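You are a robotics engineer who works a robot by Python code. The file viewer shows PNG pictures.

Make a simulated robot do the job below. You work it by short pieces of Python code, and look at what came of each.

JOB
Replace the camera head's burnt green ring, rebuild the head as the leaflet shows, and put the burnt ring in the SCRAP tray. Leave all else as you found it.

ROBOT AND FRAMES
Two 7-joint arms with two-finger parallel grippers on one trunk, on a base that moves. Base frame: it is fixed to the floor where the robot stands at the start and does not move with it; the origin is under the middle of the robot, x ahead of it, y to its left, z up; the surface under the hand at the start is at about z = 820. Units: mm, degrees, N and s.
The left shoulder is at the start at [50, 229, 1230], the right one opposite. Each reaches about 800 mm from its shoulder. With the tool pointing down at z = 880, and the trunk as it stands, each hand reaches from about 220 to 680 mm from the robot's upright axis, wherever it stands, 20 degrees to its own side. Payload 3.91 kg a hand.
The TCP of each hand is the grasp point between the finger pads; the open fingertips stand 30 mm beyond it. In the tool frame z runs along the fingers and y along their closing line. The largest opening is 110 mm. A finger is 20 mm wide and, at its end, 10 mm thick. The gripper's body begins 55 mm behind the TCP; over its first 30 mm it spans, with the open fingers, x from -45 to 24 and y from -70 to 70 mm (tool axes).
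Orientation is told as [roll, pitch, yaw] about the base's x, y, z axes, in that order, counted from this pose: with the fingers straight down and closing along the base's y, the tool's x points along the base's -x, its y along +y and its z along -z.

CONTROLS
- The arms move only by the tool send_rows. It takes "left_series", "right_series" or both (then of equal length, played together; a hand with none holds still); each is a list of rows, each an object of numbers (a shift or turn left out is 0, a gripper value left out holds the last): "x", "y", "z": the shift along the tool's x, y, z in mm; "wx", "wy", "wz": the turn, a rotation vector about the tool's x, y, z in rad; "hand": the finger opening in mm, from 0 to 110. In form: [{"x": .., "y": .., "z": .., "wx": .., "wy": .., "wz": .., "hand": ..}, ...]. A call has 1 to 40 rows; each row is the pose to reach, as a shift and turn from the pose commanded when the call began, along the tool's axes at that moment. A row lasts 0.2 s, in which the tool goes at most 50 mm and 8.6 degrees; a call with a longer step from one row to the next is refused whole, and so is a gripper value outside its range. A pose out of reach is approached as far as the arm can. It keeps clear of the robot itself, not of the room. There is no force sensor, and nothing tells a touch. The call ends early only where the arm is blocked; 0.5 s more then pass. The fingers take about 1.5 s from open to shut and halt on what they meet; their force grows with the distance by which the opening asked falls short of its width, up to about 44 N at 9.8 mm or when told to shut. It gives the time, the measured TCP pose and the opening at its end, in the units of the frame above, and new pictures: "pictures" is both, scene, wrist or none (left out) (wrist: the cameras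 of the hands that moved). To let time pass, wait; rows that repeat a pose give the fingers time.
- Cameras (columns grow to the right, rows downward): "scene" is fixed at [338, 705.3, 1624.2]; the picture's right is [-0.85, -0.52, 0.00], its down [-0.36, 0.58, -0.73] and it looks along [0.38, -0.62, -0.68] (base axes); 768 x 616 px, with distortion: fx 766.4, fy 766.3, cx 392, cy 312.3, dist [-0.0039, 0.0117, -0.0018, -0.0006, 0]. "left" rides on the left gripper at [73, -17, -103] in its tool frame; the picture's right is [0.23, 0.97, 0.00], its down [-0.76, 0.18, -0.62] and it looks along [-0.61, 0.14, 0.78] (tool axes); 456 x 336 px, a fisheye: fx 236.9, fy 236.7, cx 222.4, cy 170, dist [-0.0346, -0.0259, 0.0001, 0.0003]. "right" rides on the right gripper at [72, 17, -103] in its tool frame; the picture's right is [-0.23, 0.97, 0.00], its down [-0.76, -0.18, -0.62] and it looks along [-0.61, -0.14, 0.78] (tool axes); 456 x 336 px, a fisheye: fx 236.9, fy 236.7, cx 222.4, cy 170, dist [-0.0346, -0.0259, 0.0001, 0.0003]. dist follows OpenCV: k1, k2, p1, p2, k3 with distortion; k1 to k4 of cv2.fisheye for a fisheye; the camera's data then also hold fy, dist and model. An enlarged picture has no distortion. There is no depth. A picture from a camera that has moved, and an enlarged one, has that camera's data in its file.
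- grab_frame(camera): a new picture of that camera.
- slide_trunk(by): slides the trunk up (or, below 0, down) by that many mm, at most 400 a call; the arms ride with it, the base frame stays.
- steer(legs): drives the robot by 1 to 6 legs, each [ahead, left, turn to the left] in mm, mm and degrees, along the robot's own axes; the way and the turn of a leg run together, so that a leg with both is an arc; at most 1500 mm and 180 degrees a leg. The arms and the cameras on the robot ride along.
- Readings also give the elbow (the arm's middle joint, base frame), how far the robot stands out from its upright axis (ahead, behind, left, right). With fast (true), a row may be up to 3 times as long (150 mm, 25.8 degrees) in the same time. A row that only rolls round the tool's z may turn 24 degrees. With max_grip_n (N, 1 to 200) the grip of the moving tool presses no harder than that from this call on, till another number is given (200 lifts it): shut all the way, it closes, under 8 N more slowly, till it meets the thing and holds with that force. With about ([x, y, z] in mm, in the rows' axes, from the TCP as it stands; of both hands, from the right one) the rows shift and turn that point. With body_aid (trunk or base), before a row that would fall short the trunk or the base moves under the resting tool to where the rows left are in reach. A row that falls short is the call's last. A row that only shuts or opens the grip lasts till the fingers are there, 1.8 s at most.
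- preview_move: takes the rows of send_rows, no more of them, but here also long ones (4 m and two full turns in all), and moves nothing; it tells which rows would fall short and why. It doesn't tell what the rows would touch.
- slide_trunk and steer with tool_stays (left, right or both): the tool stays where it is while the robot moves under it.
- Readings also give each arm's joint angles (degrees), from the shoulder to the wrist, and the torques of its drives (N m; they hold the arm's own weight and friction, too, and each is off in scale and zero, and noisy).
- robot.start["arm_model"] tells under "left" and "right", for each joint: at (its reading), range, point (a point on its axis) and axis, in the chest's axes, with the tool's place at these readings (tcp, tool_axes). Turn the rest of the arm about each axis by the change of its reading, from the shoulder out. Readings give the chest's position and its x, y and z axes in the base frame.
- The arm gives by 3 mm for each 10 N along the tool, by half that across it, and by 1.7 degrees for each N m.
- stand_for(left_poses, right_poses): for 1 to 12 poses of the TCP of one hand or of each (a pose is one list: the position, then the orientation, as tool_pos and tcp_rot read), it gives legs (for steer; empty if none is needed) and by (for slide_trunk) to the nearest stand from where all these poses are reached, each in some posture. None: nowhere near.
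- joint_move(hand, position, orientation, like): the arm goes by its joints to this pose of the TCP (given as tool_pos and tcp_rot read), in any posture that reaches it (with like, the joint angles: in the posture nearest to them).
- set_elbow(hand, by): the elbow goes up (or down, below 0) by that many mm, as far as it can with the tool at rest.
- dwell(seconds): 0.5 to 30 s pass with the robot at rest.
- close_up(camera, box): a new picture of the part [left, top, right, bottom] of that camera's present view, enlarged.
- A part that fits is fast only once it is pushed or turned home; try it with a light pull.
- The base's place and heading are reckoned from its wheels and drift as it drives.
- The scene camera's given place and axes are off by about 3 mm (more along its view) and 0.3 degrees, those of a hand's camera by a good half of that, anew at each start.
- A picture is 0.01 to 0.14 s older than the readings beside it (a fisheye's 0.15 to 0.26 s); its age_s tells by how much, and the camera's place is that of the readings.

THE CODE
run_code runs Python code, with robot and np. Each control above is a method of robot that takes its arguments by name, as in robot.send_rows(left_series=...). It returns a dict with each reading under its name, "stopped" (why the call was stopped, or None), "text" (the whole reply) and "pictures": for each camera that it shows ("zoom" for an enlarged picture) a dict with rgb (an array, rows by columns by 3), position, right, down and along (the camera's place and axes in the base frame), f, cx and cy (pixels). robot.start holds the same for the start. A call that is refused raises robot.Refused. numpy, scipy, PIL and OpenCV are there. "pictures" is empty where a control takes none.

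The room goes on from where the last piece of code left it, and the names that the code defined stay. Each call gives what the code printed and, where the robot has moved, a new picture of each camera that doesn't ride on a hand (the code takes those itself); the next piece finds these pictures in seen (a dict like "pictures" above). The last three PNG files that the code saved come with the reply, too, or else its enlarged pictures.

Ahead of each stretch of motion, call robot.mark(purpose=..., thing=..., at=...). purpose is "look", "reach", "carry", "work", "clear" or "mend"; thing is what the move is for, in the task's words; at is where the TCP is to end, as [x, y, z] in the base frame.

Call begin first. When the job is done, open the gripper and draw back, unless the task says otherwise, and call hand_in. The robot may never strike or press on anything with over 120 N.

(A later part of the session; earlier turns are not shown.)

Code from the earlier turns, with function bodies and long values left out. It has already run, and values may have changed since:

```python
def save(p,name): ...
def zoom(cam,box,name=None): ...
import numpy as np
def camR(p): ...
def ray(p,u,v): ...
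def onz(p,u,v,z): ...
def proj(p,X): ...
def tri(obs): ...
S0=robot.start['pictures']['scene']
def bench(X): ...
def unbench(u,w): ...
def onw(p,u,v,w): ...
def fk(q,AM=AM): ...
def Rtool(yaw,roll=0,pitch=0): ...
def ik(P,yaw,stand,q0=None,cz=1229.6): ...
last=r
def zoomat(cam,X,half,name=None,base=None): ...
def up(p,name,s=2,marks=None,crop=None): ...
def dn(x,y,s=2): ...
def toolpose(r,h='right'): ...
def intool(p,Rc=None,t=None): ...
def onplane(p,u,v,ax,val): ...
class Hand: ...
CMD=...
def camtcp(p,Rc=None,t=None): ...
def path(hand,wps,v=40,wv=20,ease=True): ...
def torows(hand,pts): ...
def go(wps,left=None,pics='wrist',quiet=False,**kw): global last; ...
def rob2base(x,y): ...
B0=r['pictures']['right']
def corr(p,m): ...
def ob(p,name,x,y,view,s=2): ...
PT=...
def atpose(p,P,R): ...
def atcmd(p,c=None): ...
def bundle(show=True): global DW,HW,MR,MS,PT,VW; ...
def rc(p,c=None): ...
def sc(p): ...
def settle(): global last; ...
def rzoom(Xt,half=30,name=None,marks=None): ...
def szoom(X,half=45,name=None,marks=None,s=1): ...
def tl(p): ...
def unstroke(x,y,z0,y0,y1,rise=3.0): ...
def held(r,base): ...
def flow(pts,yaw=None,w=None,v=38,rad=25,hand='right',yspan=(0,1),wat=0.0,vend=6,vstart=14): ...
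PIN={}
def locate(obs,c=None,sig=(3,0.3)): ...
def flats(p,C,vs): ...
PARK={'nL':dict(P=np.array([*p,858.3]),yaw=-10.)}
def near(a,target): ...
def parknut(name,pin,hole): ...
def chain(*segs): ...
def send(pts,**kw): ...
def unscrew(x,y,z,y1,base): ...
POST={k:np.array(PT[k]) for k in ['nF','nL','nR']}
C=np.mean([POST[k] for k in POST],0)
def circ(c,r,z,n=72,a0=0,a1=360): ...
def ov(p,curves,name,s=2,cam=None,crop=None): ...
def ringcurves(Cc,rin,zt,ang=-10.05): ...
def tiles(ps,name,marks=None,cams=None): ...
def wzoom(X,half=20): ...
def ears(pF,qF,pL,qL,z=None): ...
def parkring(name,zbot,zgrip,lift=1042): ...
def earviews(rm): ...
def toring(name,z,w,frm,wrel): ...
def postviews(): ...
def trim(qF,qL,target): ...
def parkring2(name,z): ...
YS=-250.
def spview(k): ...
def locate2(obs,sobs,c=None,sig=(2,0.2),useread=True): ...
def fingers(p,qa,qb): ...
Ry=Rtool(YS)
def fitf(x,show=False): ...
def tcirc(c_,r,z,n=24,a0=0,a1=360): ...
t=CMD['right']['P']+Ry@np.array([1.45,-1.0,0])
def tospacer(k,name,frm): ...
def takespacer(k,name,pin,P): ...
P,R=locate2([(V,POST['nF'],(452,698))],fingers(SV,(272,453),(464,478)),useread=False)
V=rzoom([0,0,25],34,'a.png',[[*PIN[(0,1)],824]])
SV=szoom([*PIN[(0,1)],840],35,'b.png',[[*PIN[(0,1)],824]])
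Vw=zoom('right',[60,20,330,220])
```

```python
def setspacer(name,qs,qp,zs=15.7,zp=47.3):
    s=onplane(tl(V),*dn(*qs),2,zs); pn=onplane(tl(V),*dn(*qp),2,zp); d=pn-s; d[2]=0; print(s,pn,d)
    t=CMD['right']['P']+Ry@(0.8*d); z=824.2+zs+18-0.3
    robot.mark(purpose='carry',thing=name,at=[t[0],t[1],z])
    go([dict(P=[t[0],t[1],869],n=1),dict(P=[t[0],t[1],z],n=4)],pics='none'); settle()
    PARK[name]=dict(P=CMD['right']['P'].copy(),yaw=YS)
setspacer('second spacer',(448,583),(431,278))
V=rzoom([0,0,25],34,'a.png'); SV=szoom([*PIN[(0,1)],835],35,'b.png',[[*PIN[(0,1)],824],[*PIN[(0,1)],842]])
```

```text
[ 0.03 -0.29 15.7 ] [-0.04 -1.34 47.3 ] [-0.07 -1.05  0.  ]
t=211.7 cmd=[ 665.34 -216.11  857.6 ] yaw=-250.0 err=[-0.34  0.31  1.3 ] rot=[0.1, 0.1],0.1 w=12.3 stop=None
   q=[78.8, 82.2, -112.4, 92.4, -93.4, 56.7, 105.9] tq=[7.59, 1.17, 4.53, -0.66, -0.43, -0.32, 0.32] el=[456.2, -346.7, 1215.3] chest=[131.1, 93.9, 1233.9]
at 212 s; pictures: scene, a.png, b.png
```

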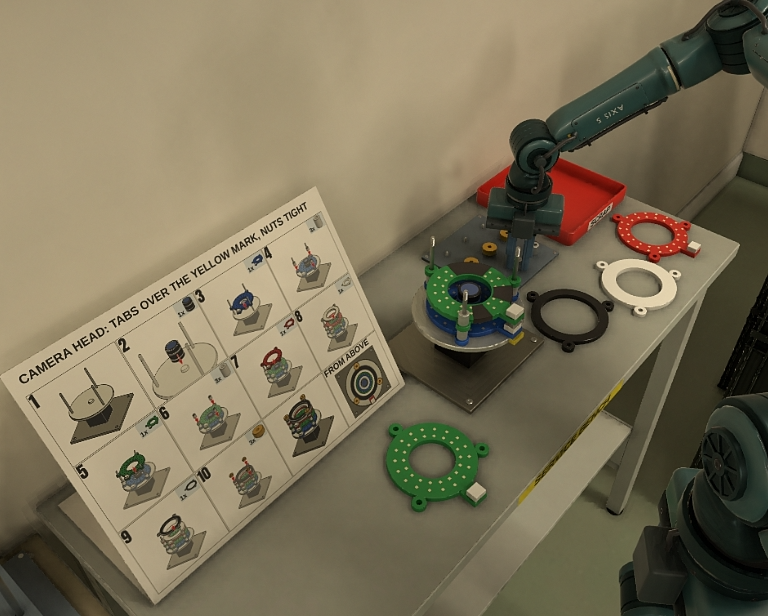

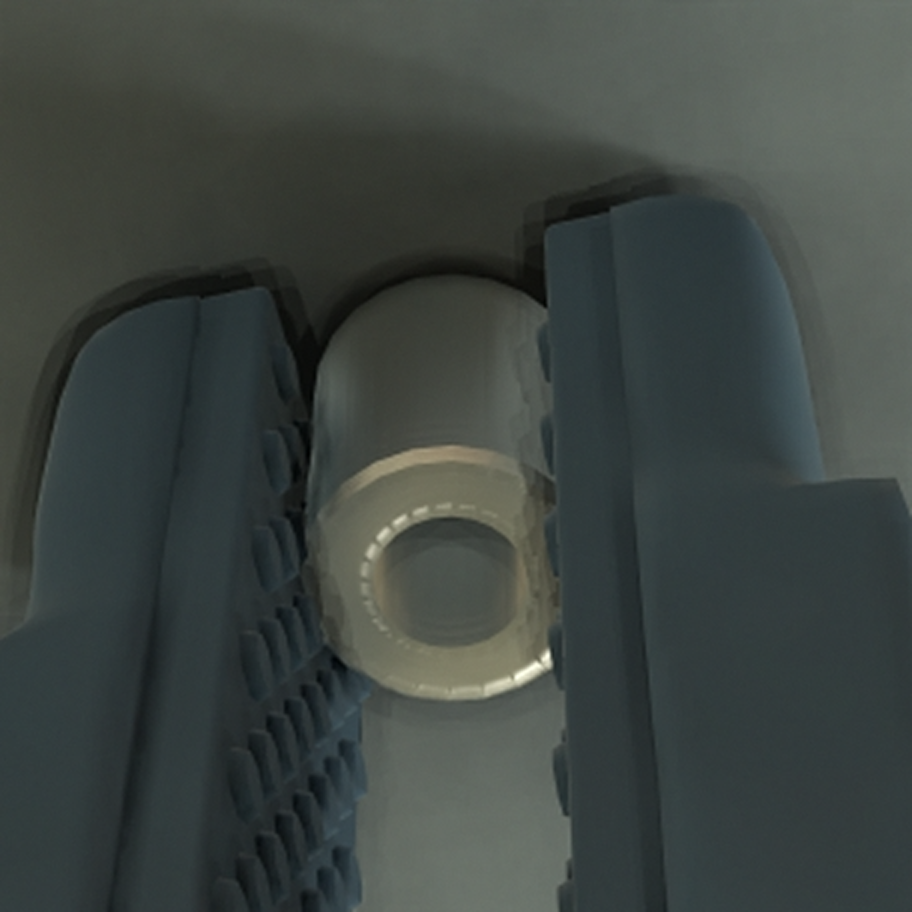

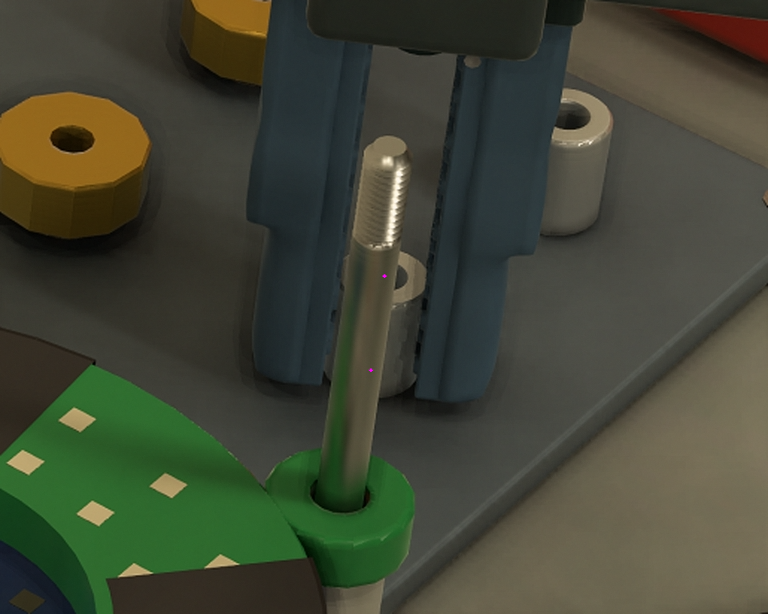

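```python
tospacer('nL','third spacer','second spacer')
V,SV=spview('nL')
```

```text
t=216.9 cmd=[632.03  50.61 971.5 ] yaw=-250.0 err=[-0.93  0.89 -0.1 ] rot=[0.1, 0.1],0.1 w=26.4 stop=None
   q=[87.3, 54.6, -99.8, 107.4, -95.2, 79.1, 147.8] tq=[13.79, -0.11, 6.22, -0.26, -0.41, -0.17, 0.28] el=[553.0, -231.4, 1221.4] chest=[131.3, 92.7, 1232.7]
at 217 s; pictures: scene, a.png, b.png
```

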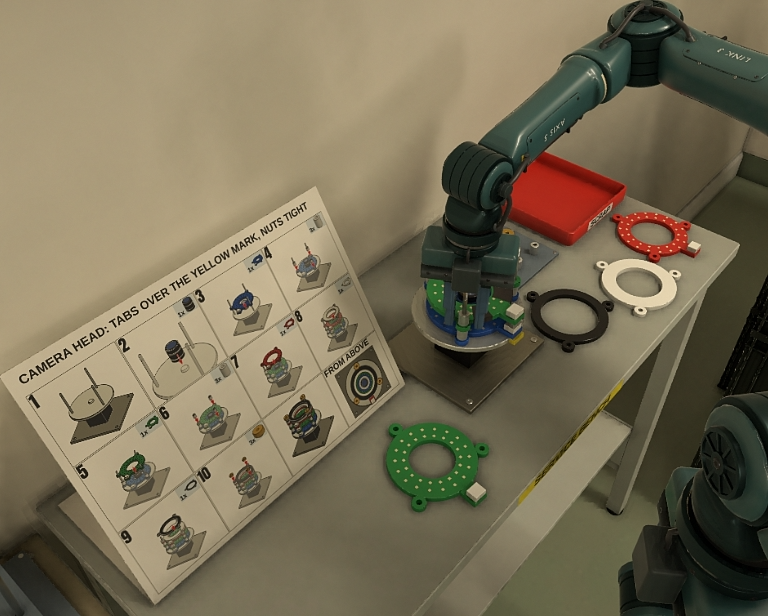

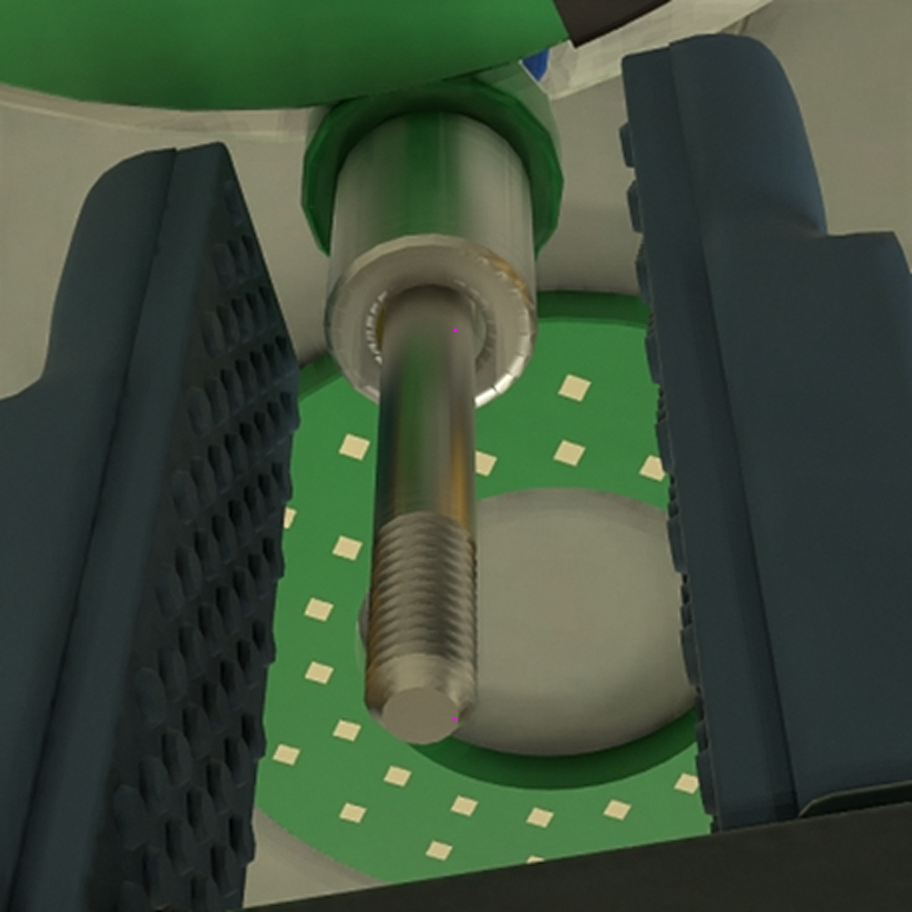

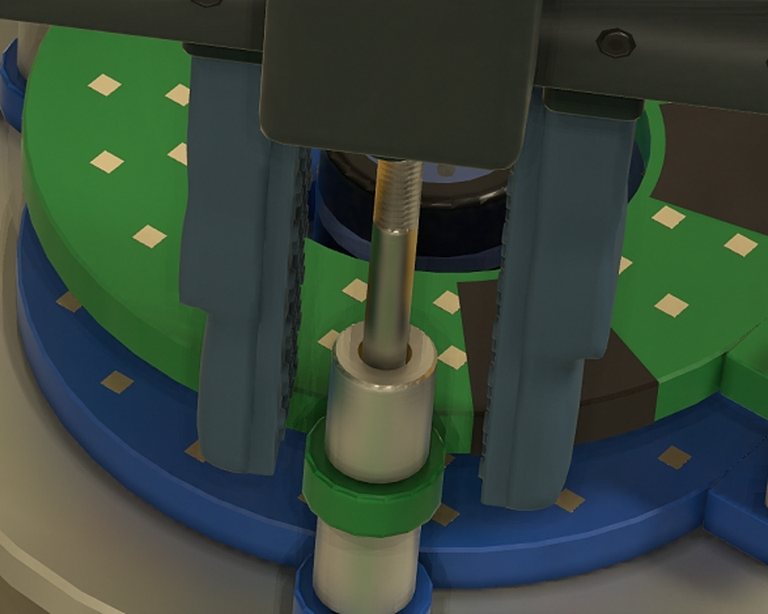

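```python
P,R=locate2([(V,POST['nL'],(420,715))],fingers(SV,(274,475),(482,505)),useread=False)
takespacer('nL','third spacer',(0,0),P)
V=rzoom([0,0,25],34,'a.png',[[*PIN[(0,0)],824]])
Vw=zoom('right',[60,20,330,220]); up(Vw,'c.png',marks=proj(rc(Vw),[[*PIN[k],832] for k in PIN]))
```

```text
offset [-1.89  0.52 -0.56] read [-1.03  0.79  0.3 ] rot [-0.01  0.05  0.  ] res/sig [0.27 0.26 0.78]
[633.92  50.08 972.06]
t=218.1 cmd=[633.92  50.08 972.06] yaw=-250.0 err=[-2.12 -0.38 -1.16] rot=[0.1, 0.1],0.1 w=12.2 stop=None
   q=[87.3, 54.8, -99.7, 107.1, -95.1, 79.2, 147.3] tq=[13.52, -0.05, 6.3, -0.17, -0.42, -0.13, 0.34] el=[549.0, -231.7, 1221.0] chest=[131.3, 92.7, 1232.7]
t=222.8 cmd=[ 673.85 -167.32  872.  ] yaw=-250.0 err=[-1.15  0.22 -0.2 ] rot=[0.1, 0.1],0.1 w=12.2 stop=None
   q=[77.1, 77.7, -107.1, 94.9, -96.0, 60.9, 113.6] tq=[10.83, 2.55, 5.86, -0.29, -0.39, -0.09, 0.28] el=[468.5, -333.3, 1212.3] chest=[130.4, 93.9, 1236.3]
at 223 s; pictures: scene, a.png, c.png
```

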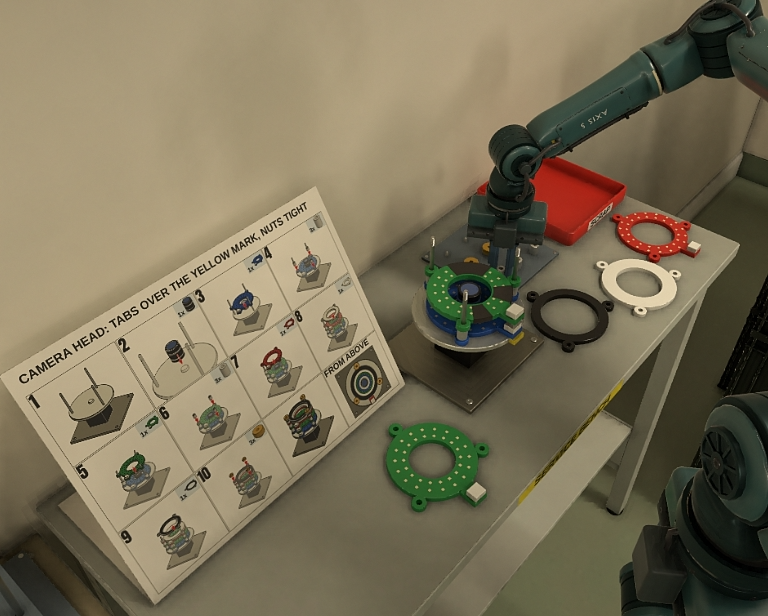

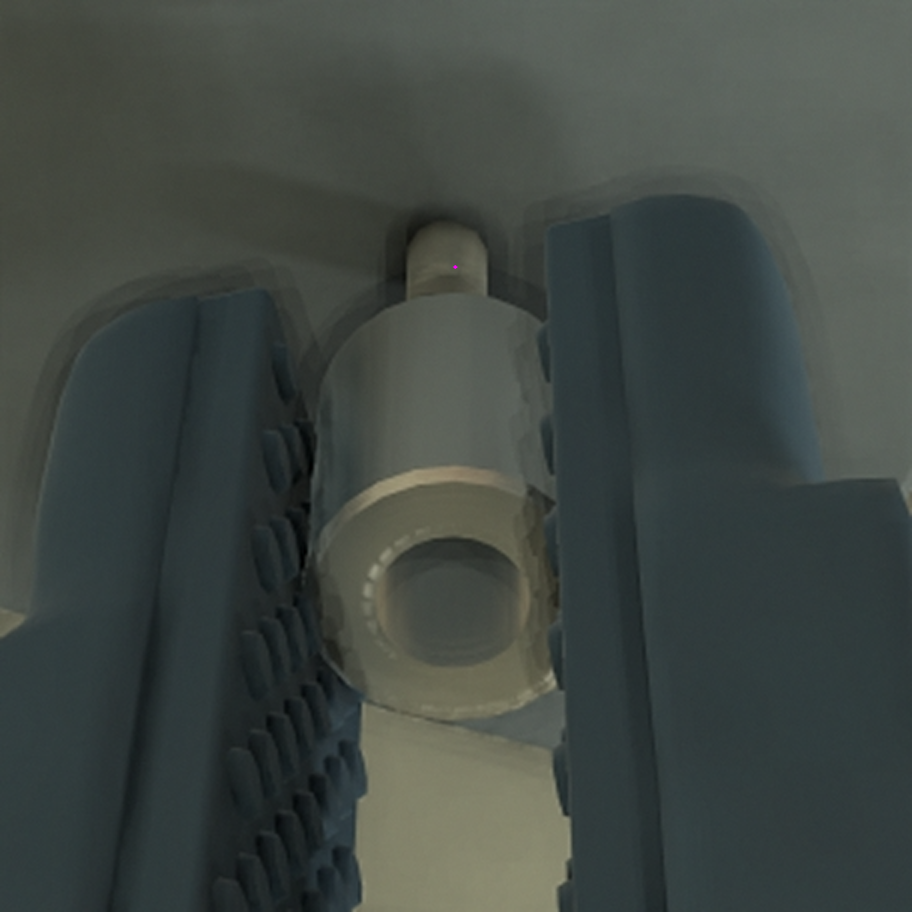

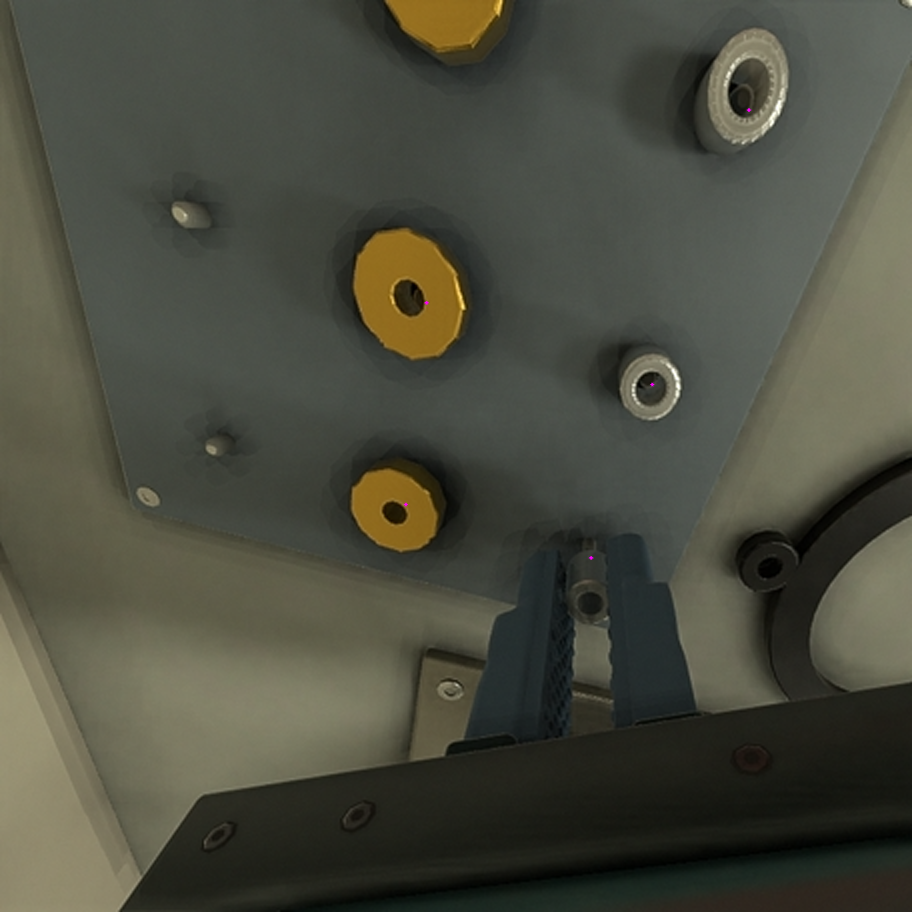

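```python
setspacer('third spacer',(452,602),(447,255),zs=15.2,zp=47.5)
V=rzoom([0,0,25],34,'a.png')
STb=szoom([583,1,935],35,'b.png')
```

```text
[-0.71 -0.27 15.2 ] [ 1.  -0.2 47.5] [1.71 0.07 0.  ]
t=224.6 cmd=[ 674.27 -168.63  857.1 ] yaw=-250.0 err=[-1.07 -0.67  1.1 ] rot=[0.0, 0.1],0.1 w=12.2 stop=None
   q=[75.3, 76.7, -107.5, 93.1, -95.9, 58.5, 113.0] tq=[9.11, 2.15, 4.61, -0.6, -0.52, -0.15, 0.32] el=[472.6, -327.2, 1206.5] chest=[129.9, 94.2, 1236.4]
at 225 s; pictures: scene, a.png, b.png
```

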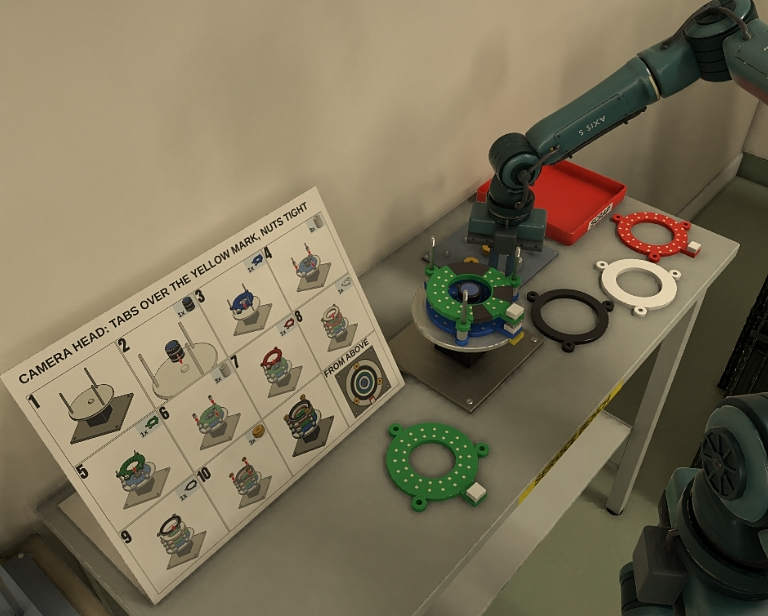

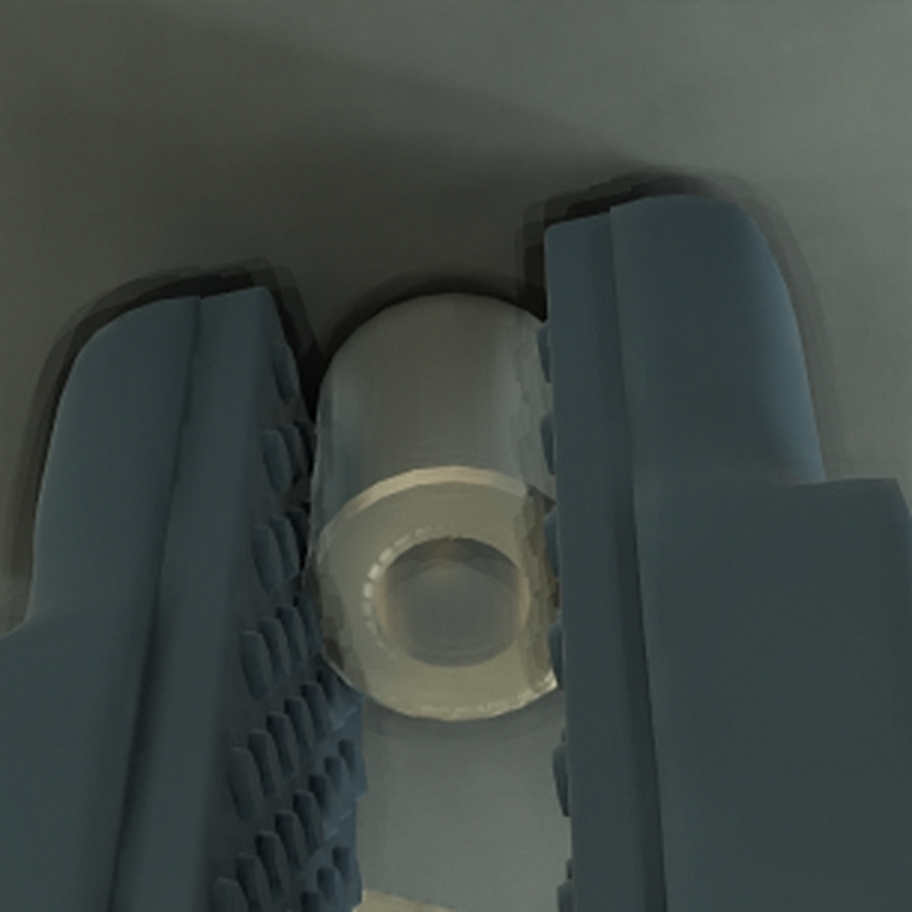

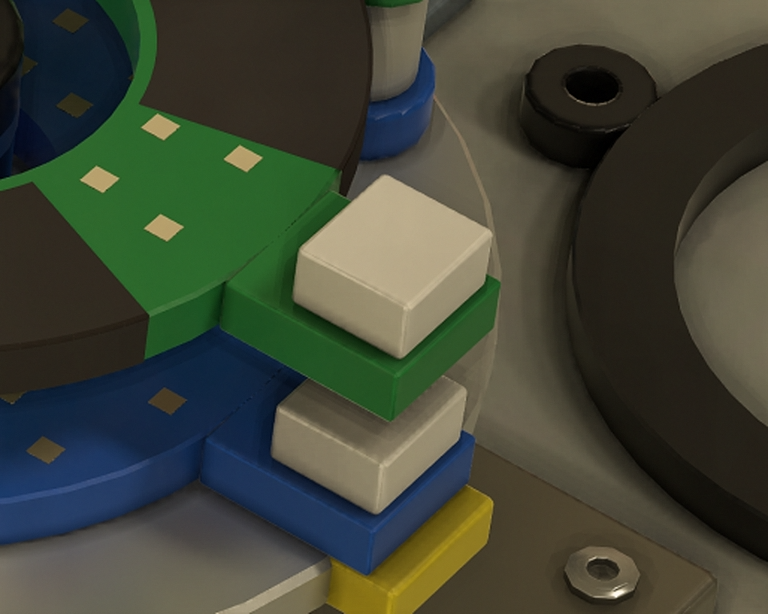

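```python
eu=np.array([np.cos(np.radians(-10.05)),np.sin(np.radians(-10.05))]); ew=np.array([-eu[1],eu[0]])
def hf(X): d=np.array(X)[:2]-C[:2]; return np.array([d@eu,d@ew])
print([hf(onz(sc(STb),*q,937.6)) for q in [(226,284),(395,374),(500,280),(333,192)]])
for z in [945.6,946.6]: print([hf(onz(sc(STb),*q,z)) for q in [(386,175),(492,233),(406,308),(298,250)]])
ST=zoom('scene',[465,140,640,280],'a.png')
Stray=zoom('scene',[440,140,640,300]) 
print([bench(onz(sc(S0),*q,846)) for q in [(477,188),(535,149),(627,187),(570,232)]])
```

```text
[array([-57.57,  10.81]), array([-81.51,  10.31]), array([-81.68, -11.27]), array([-57.85, -10.87])]
[array([-65.23,  -9.83]), array([-80.47,  -9.72]), array([-80.18,   7.66]), array([-64.91,   7.84])]
[array([-65.77,  -8.86]), array([-80.98,  -8.75]), array([-80.7 ,   8.61]), array([-65.45,   8.79])]
[array([ 860.91, -200.25]), array([ 858.04, -378.4 ]), array([ 662.99, -381.81]), array([ 667.4 , -201.08])]
at 225 s; pictures: a.png
```

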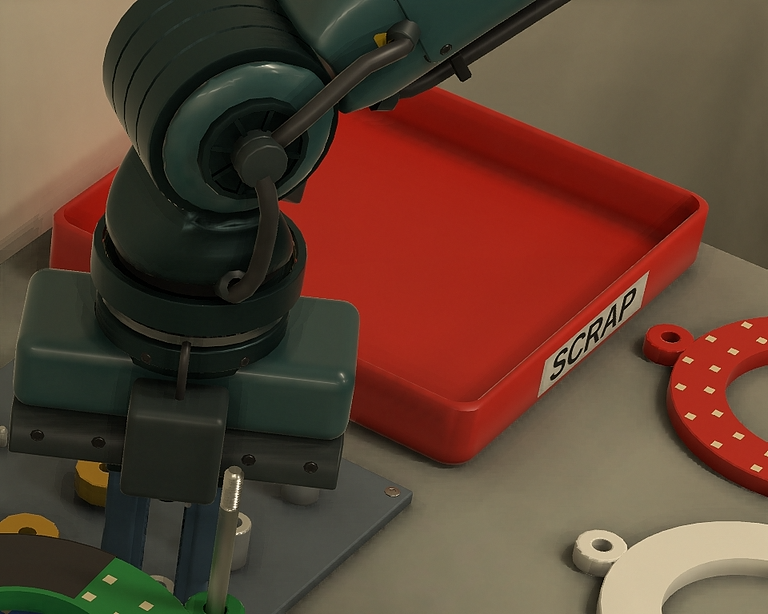

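```python
YT=-190.05; g=C[:2]-71*eu
P0=CMD['right']['P'].copy()
robot.mark(purpose='clear',thing='third spacer',at=list(P0))
go([dict(w=26,n=1)],pics='none',quiet=True)
pts=chain(dict(pts=[[P0[0],P0[1],960]],vstart=10,vend=38),dict(pts=[[P0[0],P0[1],1046],[*g,1046],[*g,961.2]],yaw=YT,w=38,rad=[45,25],vstart=30,vend=4,yspan=(0,0.75)))
robot.mark(purpose='reach',thing='burnt green ring',at=[*g,961.2])
send(pts); settle()
def wz(X,half=20):
    u,v=proj(rc(B0),X)[0]; print(u,v)
    if v<half:   # beyond the top edge: a wider box reaches there
        hw=max(half,(half-v)*1.1); return zoom('right',[int(max(0,u-hw)),0,int(min(456,u+hw)),8])
    return zoom('right',[int(round(max(0,u-half))),int(round(v-half)),int(round(min(456,u+half))),int(round(min(336,v+half)))])
KR=wz(POST['nR'],25); KL=wz(POST['nL'],25)
up(KR,'a.png',marks=proj(rc(KR),POST['nR'])); up(KL,'b.png',marks=proj(rc(KL),POST['nL']))
K_n=rzoom([0,0,24],45,'c.png',[[*(C[:2]+a*eu+b*ew),937.6] for a in(-57.5,-81.7) for b in (-11,11)])
```

```text
t=229.6 cmd=[584.64   0.96 961.2 ] yaw=-190.1 err=[ 1.76 -0.26 -0.8 ] rot=[0.0, 0.1],-0.0 w=38.5 stop=None
   q=[85.8, 65.9, -101.5, 120.8, -99.6, 77.7, 90.7] tq=[11.48, 0.48, 5.73, 0.41, -0.46, -0.23, 0.32] el=[516.1, -283.2, 1216.2] chest=[131.6, 91.3, 1232.3]
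351.61933895225434 100.6729100884357
76.22982775442898 158.75235255890877
at 230 s; pictures: scene, a.png, b.png, c.png
```

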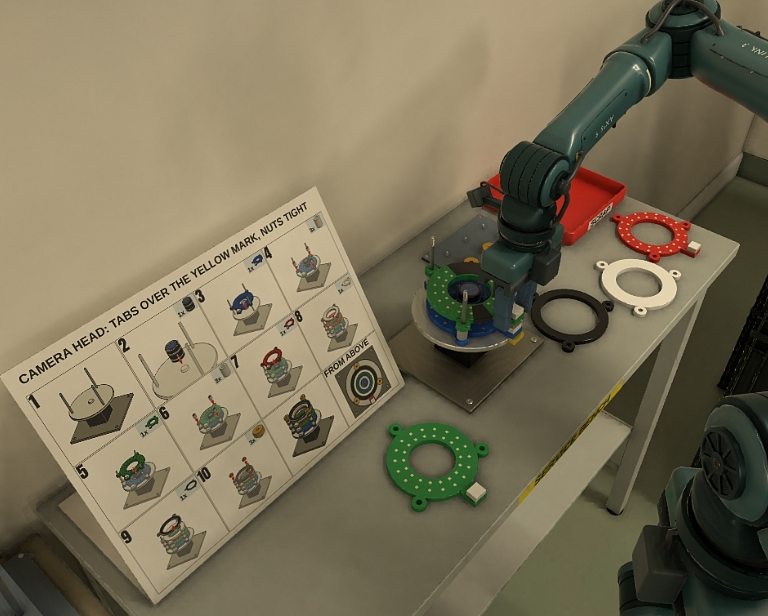

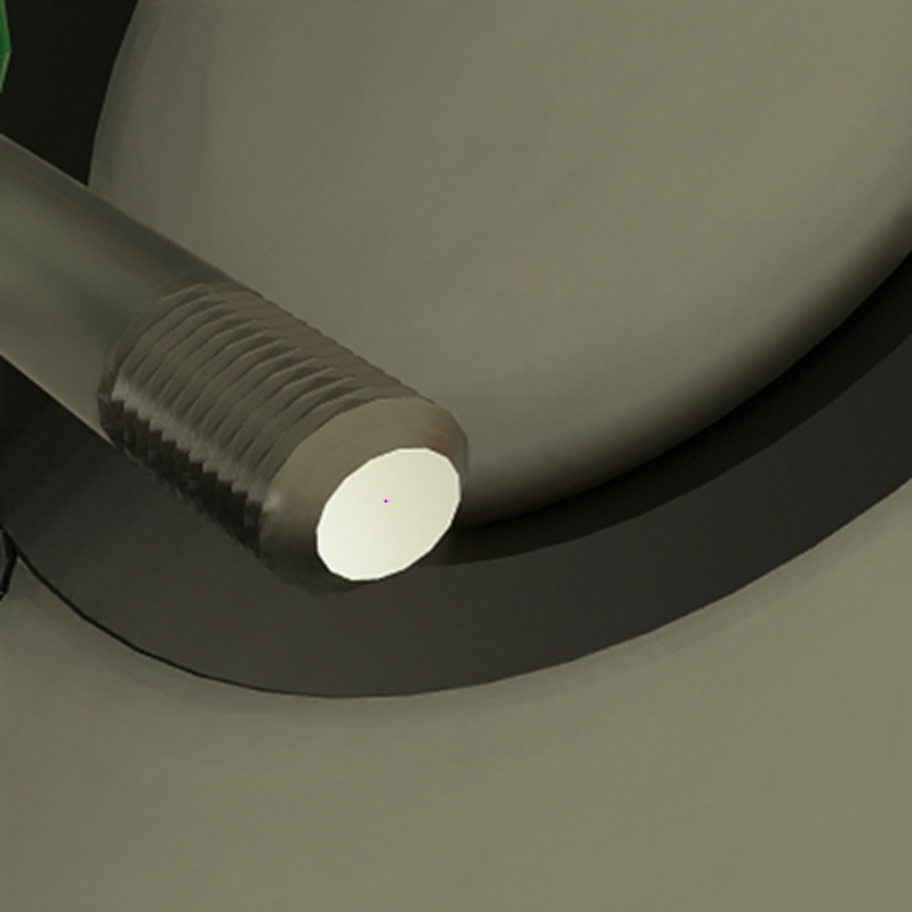

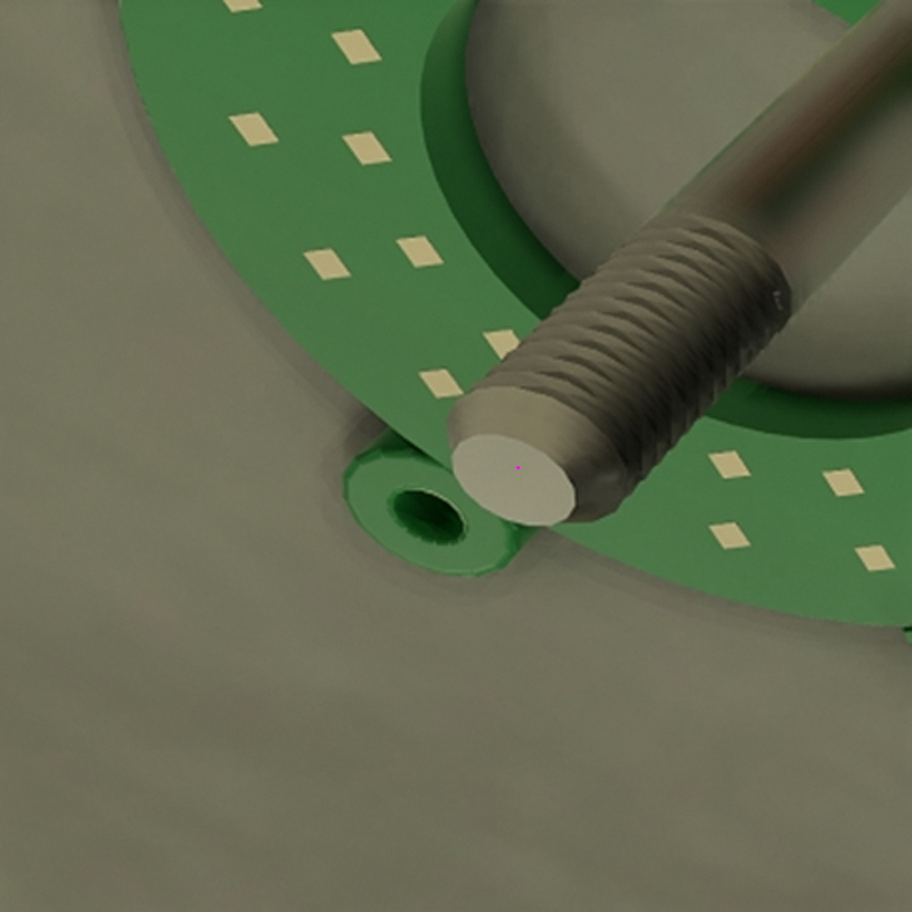

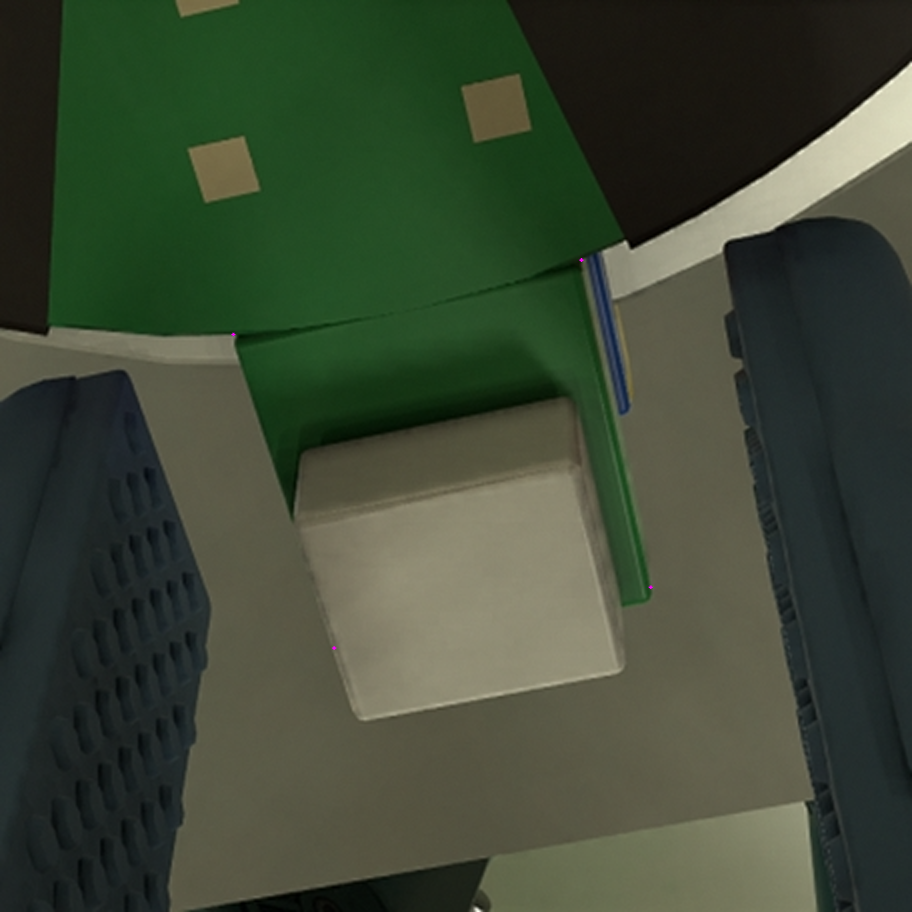

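```python
P,R=locate([(KR,POST['nR'],(389,514)),(KL,POST['nL'],(514,480))],sig=(2,0.15))
t=CMD['right']['P']+(np.array([*g,961.2])-P); print(t)
robot.mark(purpose='reach',thing='burnt green ring',at=list(t))
go([dict(P=t,w=30,n=1),dict(w=0,n=1)],pics='none')
def tabears():
    return rzoom([38,57.2,23.6],26),rzoom([38,-57.2,23.6],26),zoom('right',[110,0,290,8])
E0=tabears()
robot.mark(purpose='carry',thing='burnt green ring',at=[t[0],t[1],1038])
send(chain(dict(pts=[[t[0],t[1],1038]],vstart=4,v=12,vend=10))); settle()
print(last['right_width'],last['right_joint torques'])
E1=tabears()
tiles([E0[0],E0[1],E1[0],E1[1]],'a.png'); tiles([E0[2],E1[2]],'b.png')
SK2=szoom([*C[:2],975],75,'c.png')
```

```text
offset [ 0.23 -0.1  -0.42] rot [-0.  0. -0.] res [0. 0.]
[584.41   1.07 961.62]
t=231.1 cmd=[584.41   1.07 961.62] yaw=-190.1 err=[ 2.09 -0.27 -0.72] rot=[-0.1, 0.2],-0.0 w=21.2 stop=None
   q=[85.8, 66.0, -101.5, 120.8, -99.6, 77.8, 90.8] tq=[11.44, 0.11, 5.86, 0.06, -0.42, -0.08, 0.3] el=[516.1, -283.2, 1216.2] chest=[131.6, 91.4, 1232.3]
t=233.3 cmd=[ 584.41    1.07 1038.  ] yaw=-190.1 err=[ 1.09 -0.67  0.9 ] rot=[-0.1, 0.0],-0.0 w=21.2 stop=None
   q=[95.7, 67.4, -97.0, 122.8, -89.1, 87.3, 89.9] tq=[11.51, -1.37, 6.37, -0.94, -0.58, -0.21, 0.29] el=[513.4, -290.1, 1242.1] chest=[131.7, 91.4, 1231.8]
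21.2 [11.63, -1.2, 6.35, -0.78, -0.52, -0.17, 0.28]
at 234 s; pictures: scene, a.png, b.png, c.png
```

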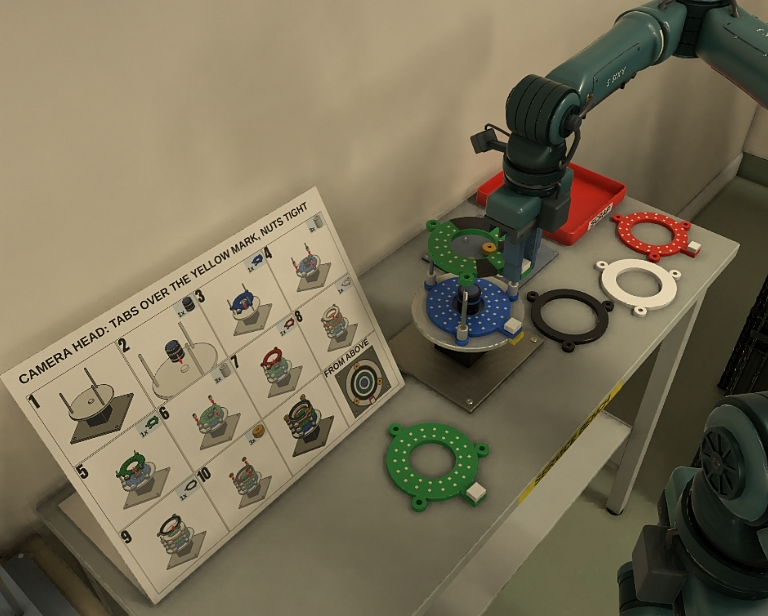

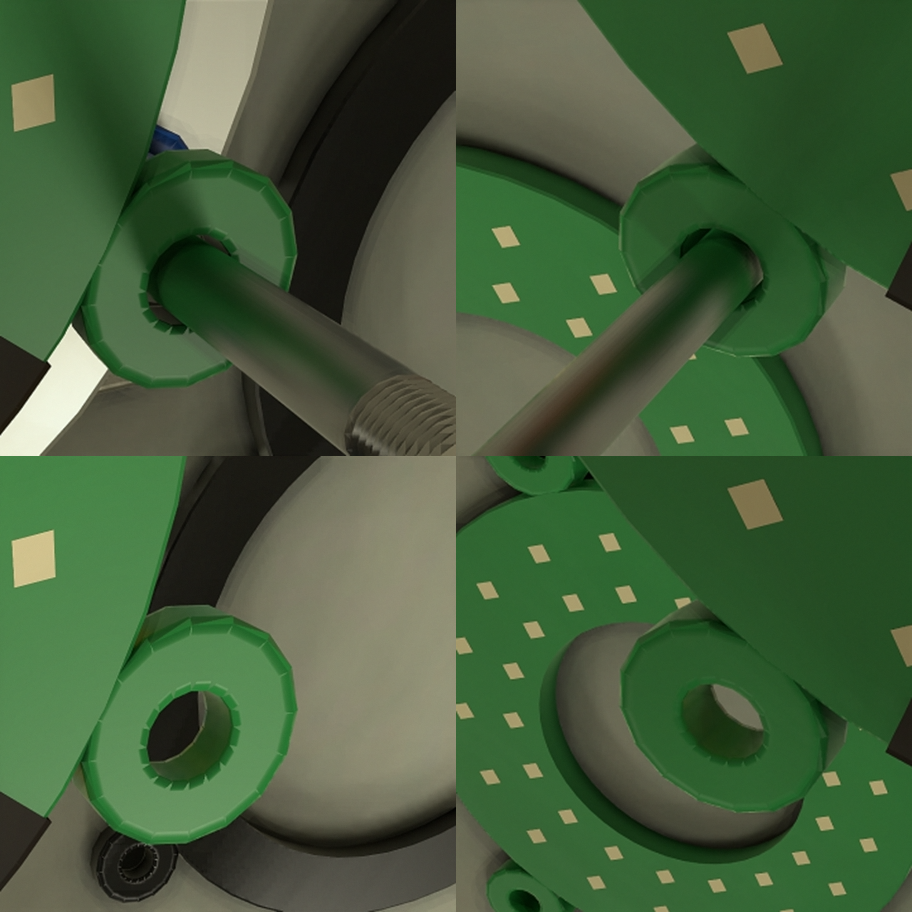

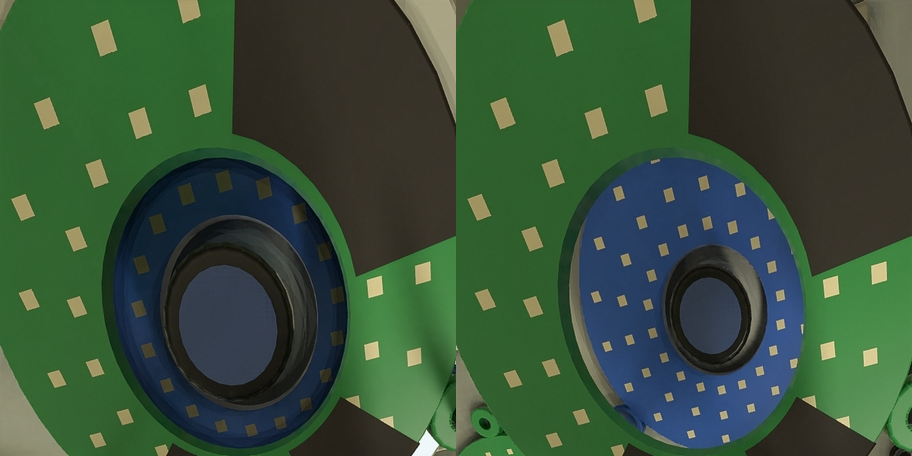

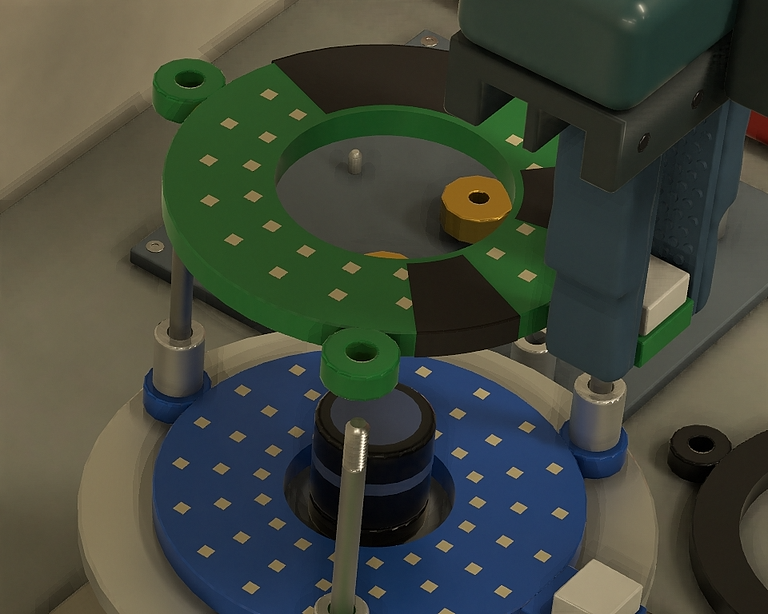

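```python
tt=unbench(694,-290); P0=CMD['right']['P'].copy(); z=854.0
pts=chain(dict(pts=[[P0[0],P0[1],1046],[*tt,1040],[*tt,z]],rad=[8,110],vstart=10,vend=3))
print(np.array([q[0] for q in pts]).round()); print(robot.preview_move(right_series=torows('right',pts))['text'])
robot.mark(purpose='carry',thing='burnt green ring',at=[*tt,z])
send(pts); settle(); print(last['right_tool_pos'],last['right_joint torques'])
E2=tabears(); tiles([E2[0],E2[1],E1[0],E1[1]],'a.png')
ST=zoom('scene',[465,130,640,270],'b.png')
SN=zoom('scene',[370,405,505,520],'c.png')
```

```text
[[ 585.   -4. 1046.]
 [ 587.  -21. 1046.]
 [ 589.  -46. 1045.]
 [ 593.  -79. 1045.]
 [ 597. -116. 1044.]
 [ 601. -152. 1044.]
 [ 604. -189. 1043.]
 [ 608. -226. 1043.]
 [ 612. -263. 1042.]
 [ 616. -299. 1042.]
 [ 620. -336. 1038.]
 [ 623. -370. 1026.]
 [ 626. -395. 1002.]
 [ 627. -408.  975.]
 [ 628. -413.  948.]
 [ 628. -414.  924.]
 [ 628. -414.  904.]
 [ 628. -414.  887.]
 [ 628. -414.  873.]
 [ 628. -414.  863.]
 [ 628. -414.  857.]
 [ 628. -414.  854.]]
every row is in reach
t=238.6 cmd=[ 628.09 -413.81  854.  ] yaw=-190.1 err=[ 2.81 -1.49  0.3 ] rot=[0.0, 0.1],-0.0 w=21.2 stop=None
   q=[87.3, 94.9, -127.6, 71.9, -75.0, 52.1, 6.5] tq=[6.32, 0.9, 5.15, -2.05, -0.32, -0.11, 0.24] el=[391.6, -382.5, 1223.7] chest=[132.8, 93.7, 1236.5]
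[630.7, -415.5, 854.5] [6.1, 0.19, 5.07, -2.19, -0.43, -0.26, 0.29]
at 239 s; pictures: scene, a.png, b.png, c.png
```

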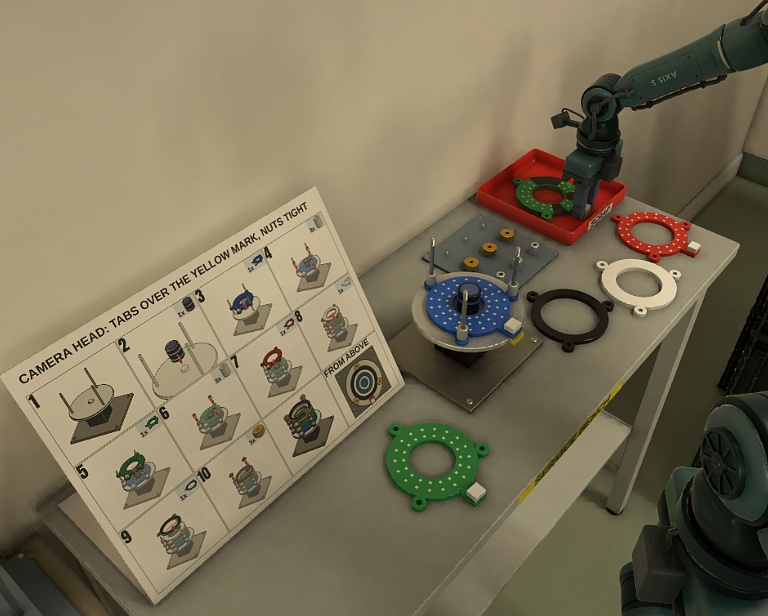

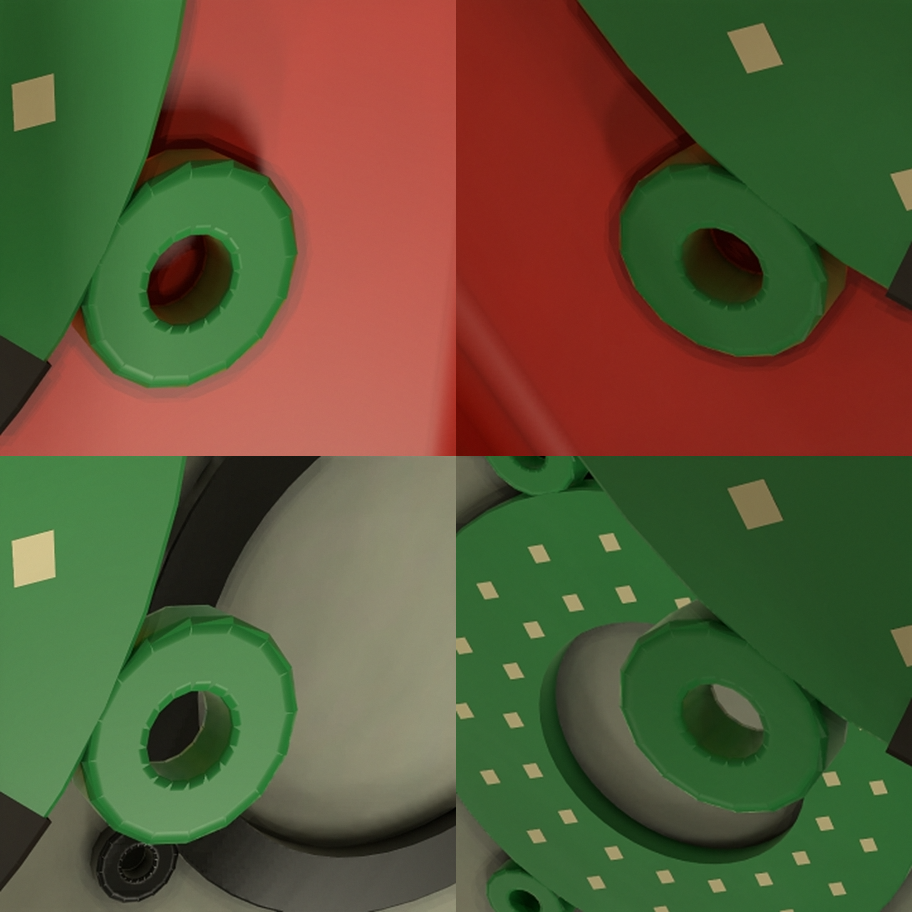

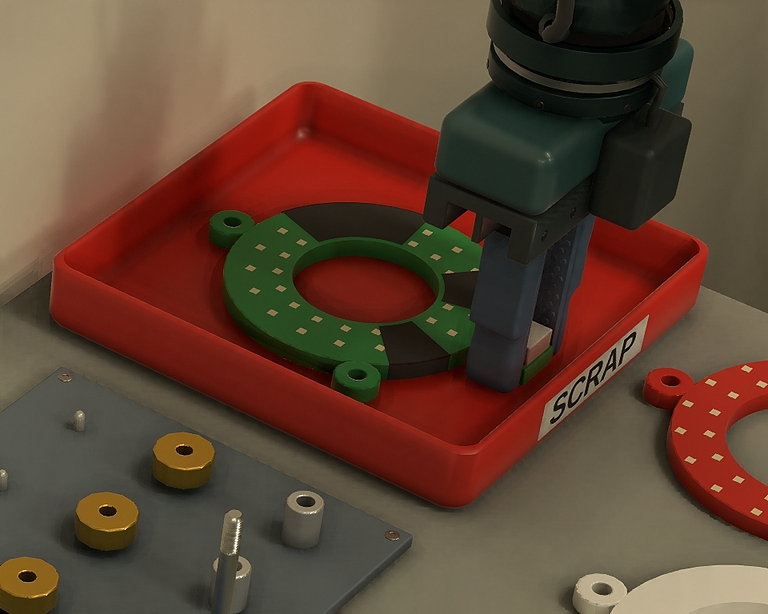

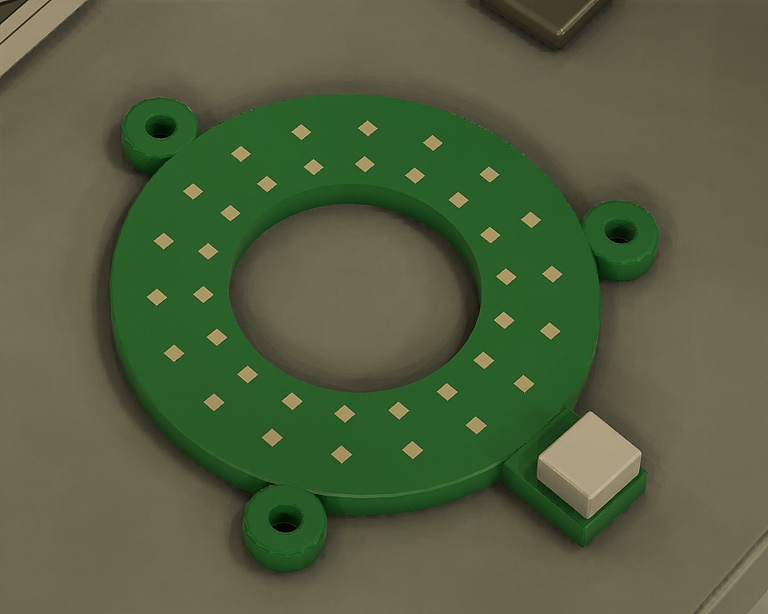

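```python
P0=CMD['right']['P'].copy()-[0,0,1.0]
robot.mark(purpose='clear',thing='burnt green ring',at=list(P0))
go([dict(P=P0,n=1),dict(w=38,n=1)],pics='none',quiet=True)
CN=np.mean([PT[k] for k in ['e0','e1','e2']],0); an=np.mean([(np.degrees(np.arctan2(*(PT[k]-CN)[[1,0]]))-o) for k,o in [('e0',0),('e1',-120),('e2',120)]]); print(CN,an)
en=np.array([np.cos(np.radians(an)),np.sin(np.radians(an))]); g=CN[:2]-71*en
pts=chain(dict(pts=[[P0[0],P0[1],885]],vstart=10,vend=22),dict(pts=[[P0[0],P0[1],1046],[*g,1046],[*g,852.5]],yaw=an-180,rad=[130,70],vstart=30,vend=4,v=46))
print(np.array([q[0] for q in pts]).round()); print(robot.preview_move(right_series=torows('right',pts))['text'])
robot.mark(purpose='reach',thing='new green ring',at=[*g,852.5])
send(pts); settle()
E3=tabears(); up(E3[0],'a.png'); up(E3[1],'b.png')
SN=szoom([*g,835],50,'c.png')
```

```text
[598.42 184.58 826.96] -14.794685640758226
[[ 628. -414.  859.]
 [ 628. -414.  871.]
 [ 628. -414.  885.]
 [ 628. -414.  914.]
 [ 627. -410.  959.]
 [ 625. -393. 1000.]
 [ 620. -360. 1029.]
 [ 613. -319. 1043.]
 [ 606. -275. 1046.]
 [ 599. -230. 1046.]
 [ 592. -186. 1046.]
 [ 585. -142. 1046.]
 [ 578.  -98. 1046.]
 [ 571.  -54. 1046.]
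 [ 564.  -10. 1046.]
 [ 557.   35. 1046.]
 [ 550.   79. 1046.]
 [ 542.  123. 1046.]
 [ 536.  167. 1041.]
 [ 531.  196. 1013.]
 [ 530.  203.  978.]
 [ 530.  203.  946.]
 [ 530.  203.  919.]
 [ 530.  203.  896.]
 [ 530.  203.  878.]
 [ 530.  203.  865.]
 [ 530.  203.  856.]
 [ 530.  203.  852.]]
every row is in reach
t=245.6 cmd=[529.77 202.71 852.5 ] yaw=-194.8 err=[-1.27 -1.11  0.9 ] rot=[-0.1, 0.0],0.1 w=38.4 stop=None
   q=[72.4, 24.3, -103.5, 96.8, -109.3, 72.0, 116.9] tq=[14.91, 0.03, 5.84, 1.15, -0.48, -0.18, 0.31] el=[570.3, -79.8, 1144.0] chest=[132.1, 92.7, 1234.3]
at 246 s; pictures: scene, a.png, b.png, c.png
```

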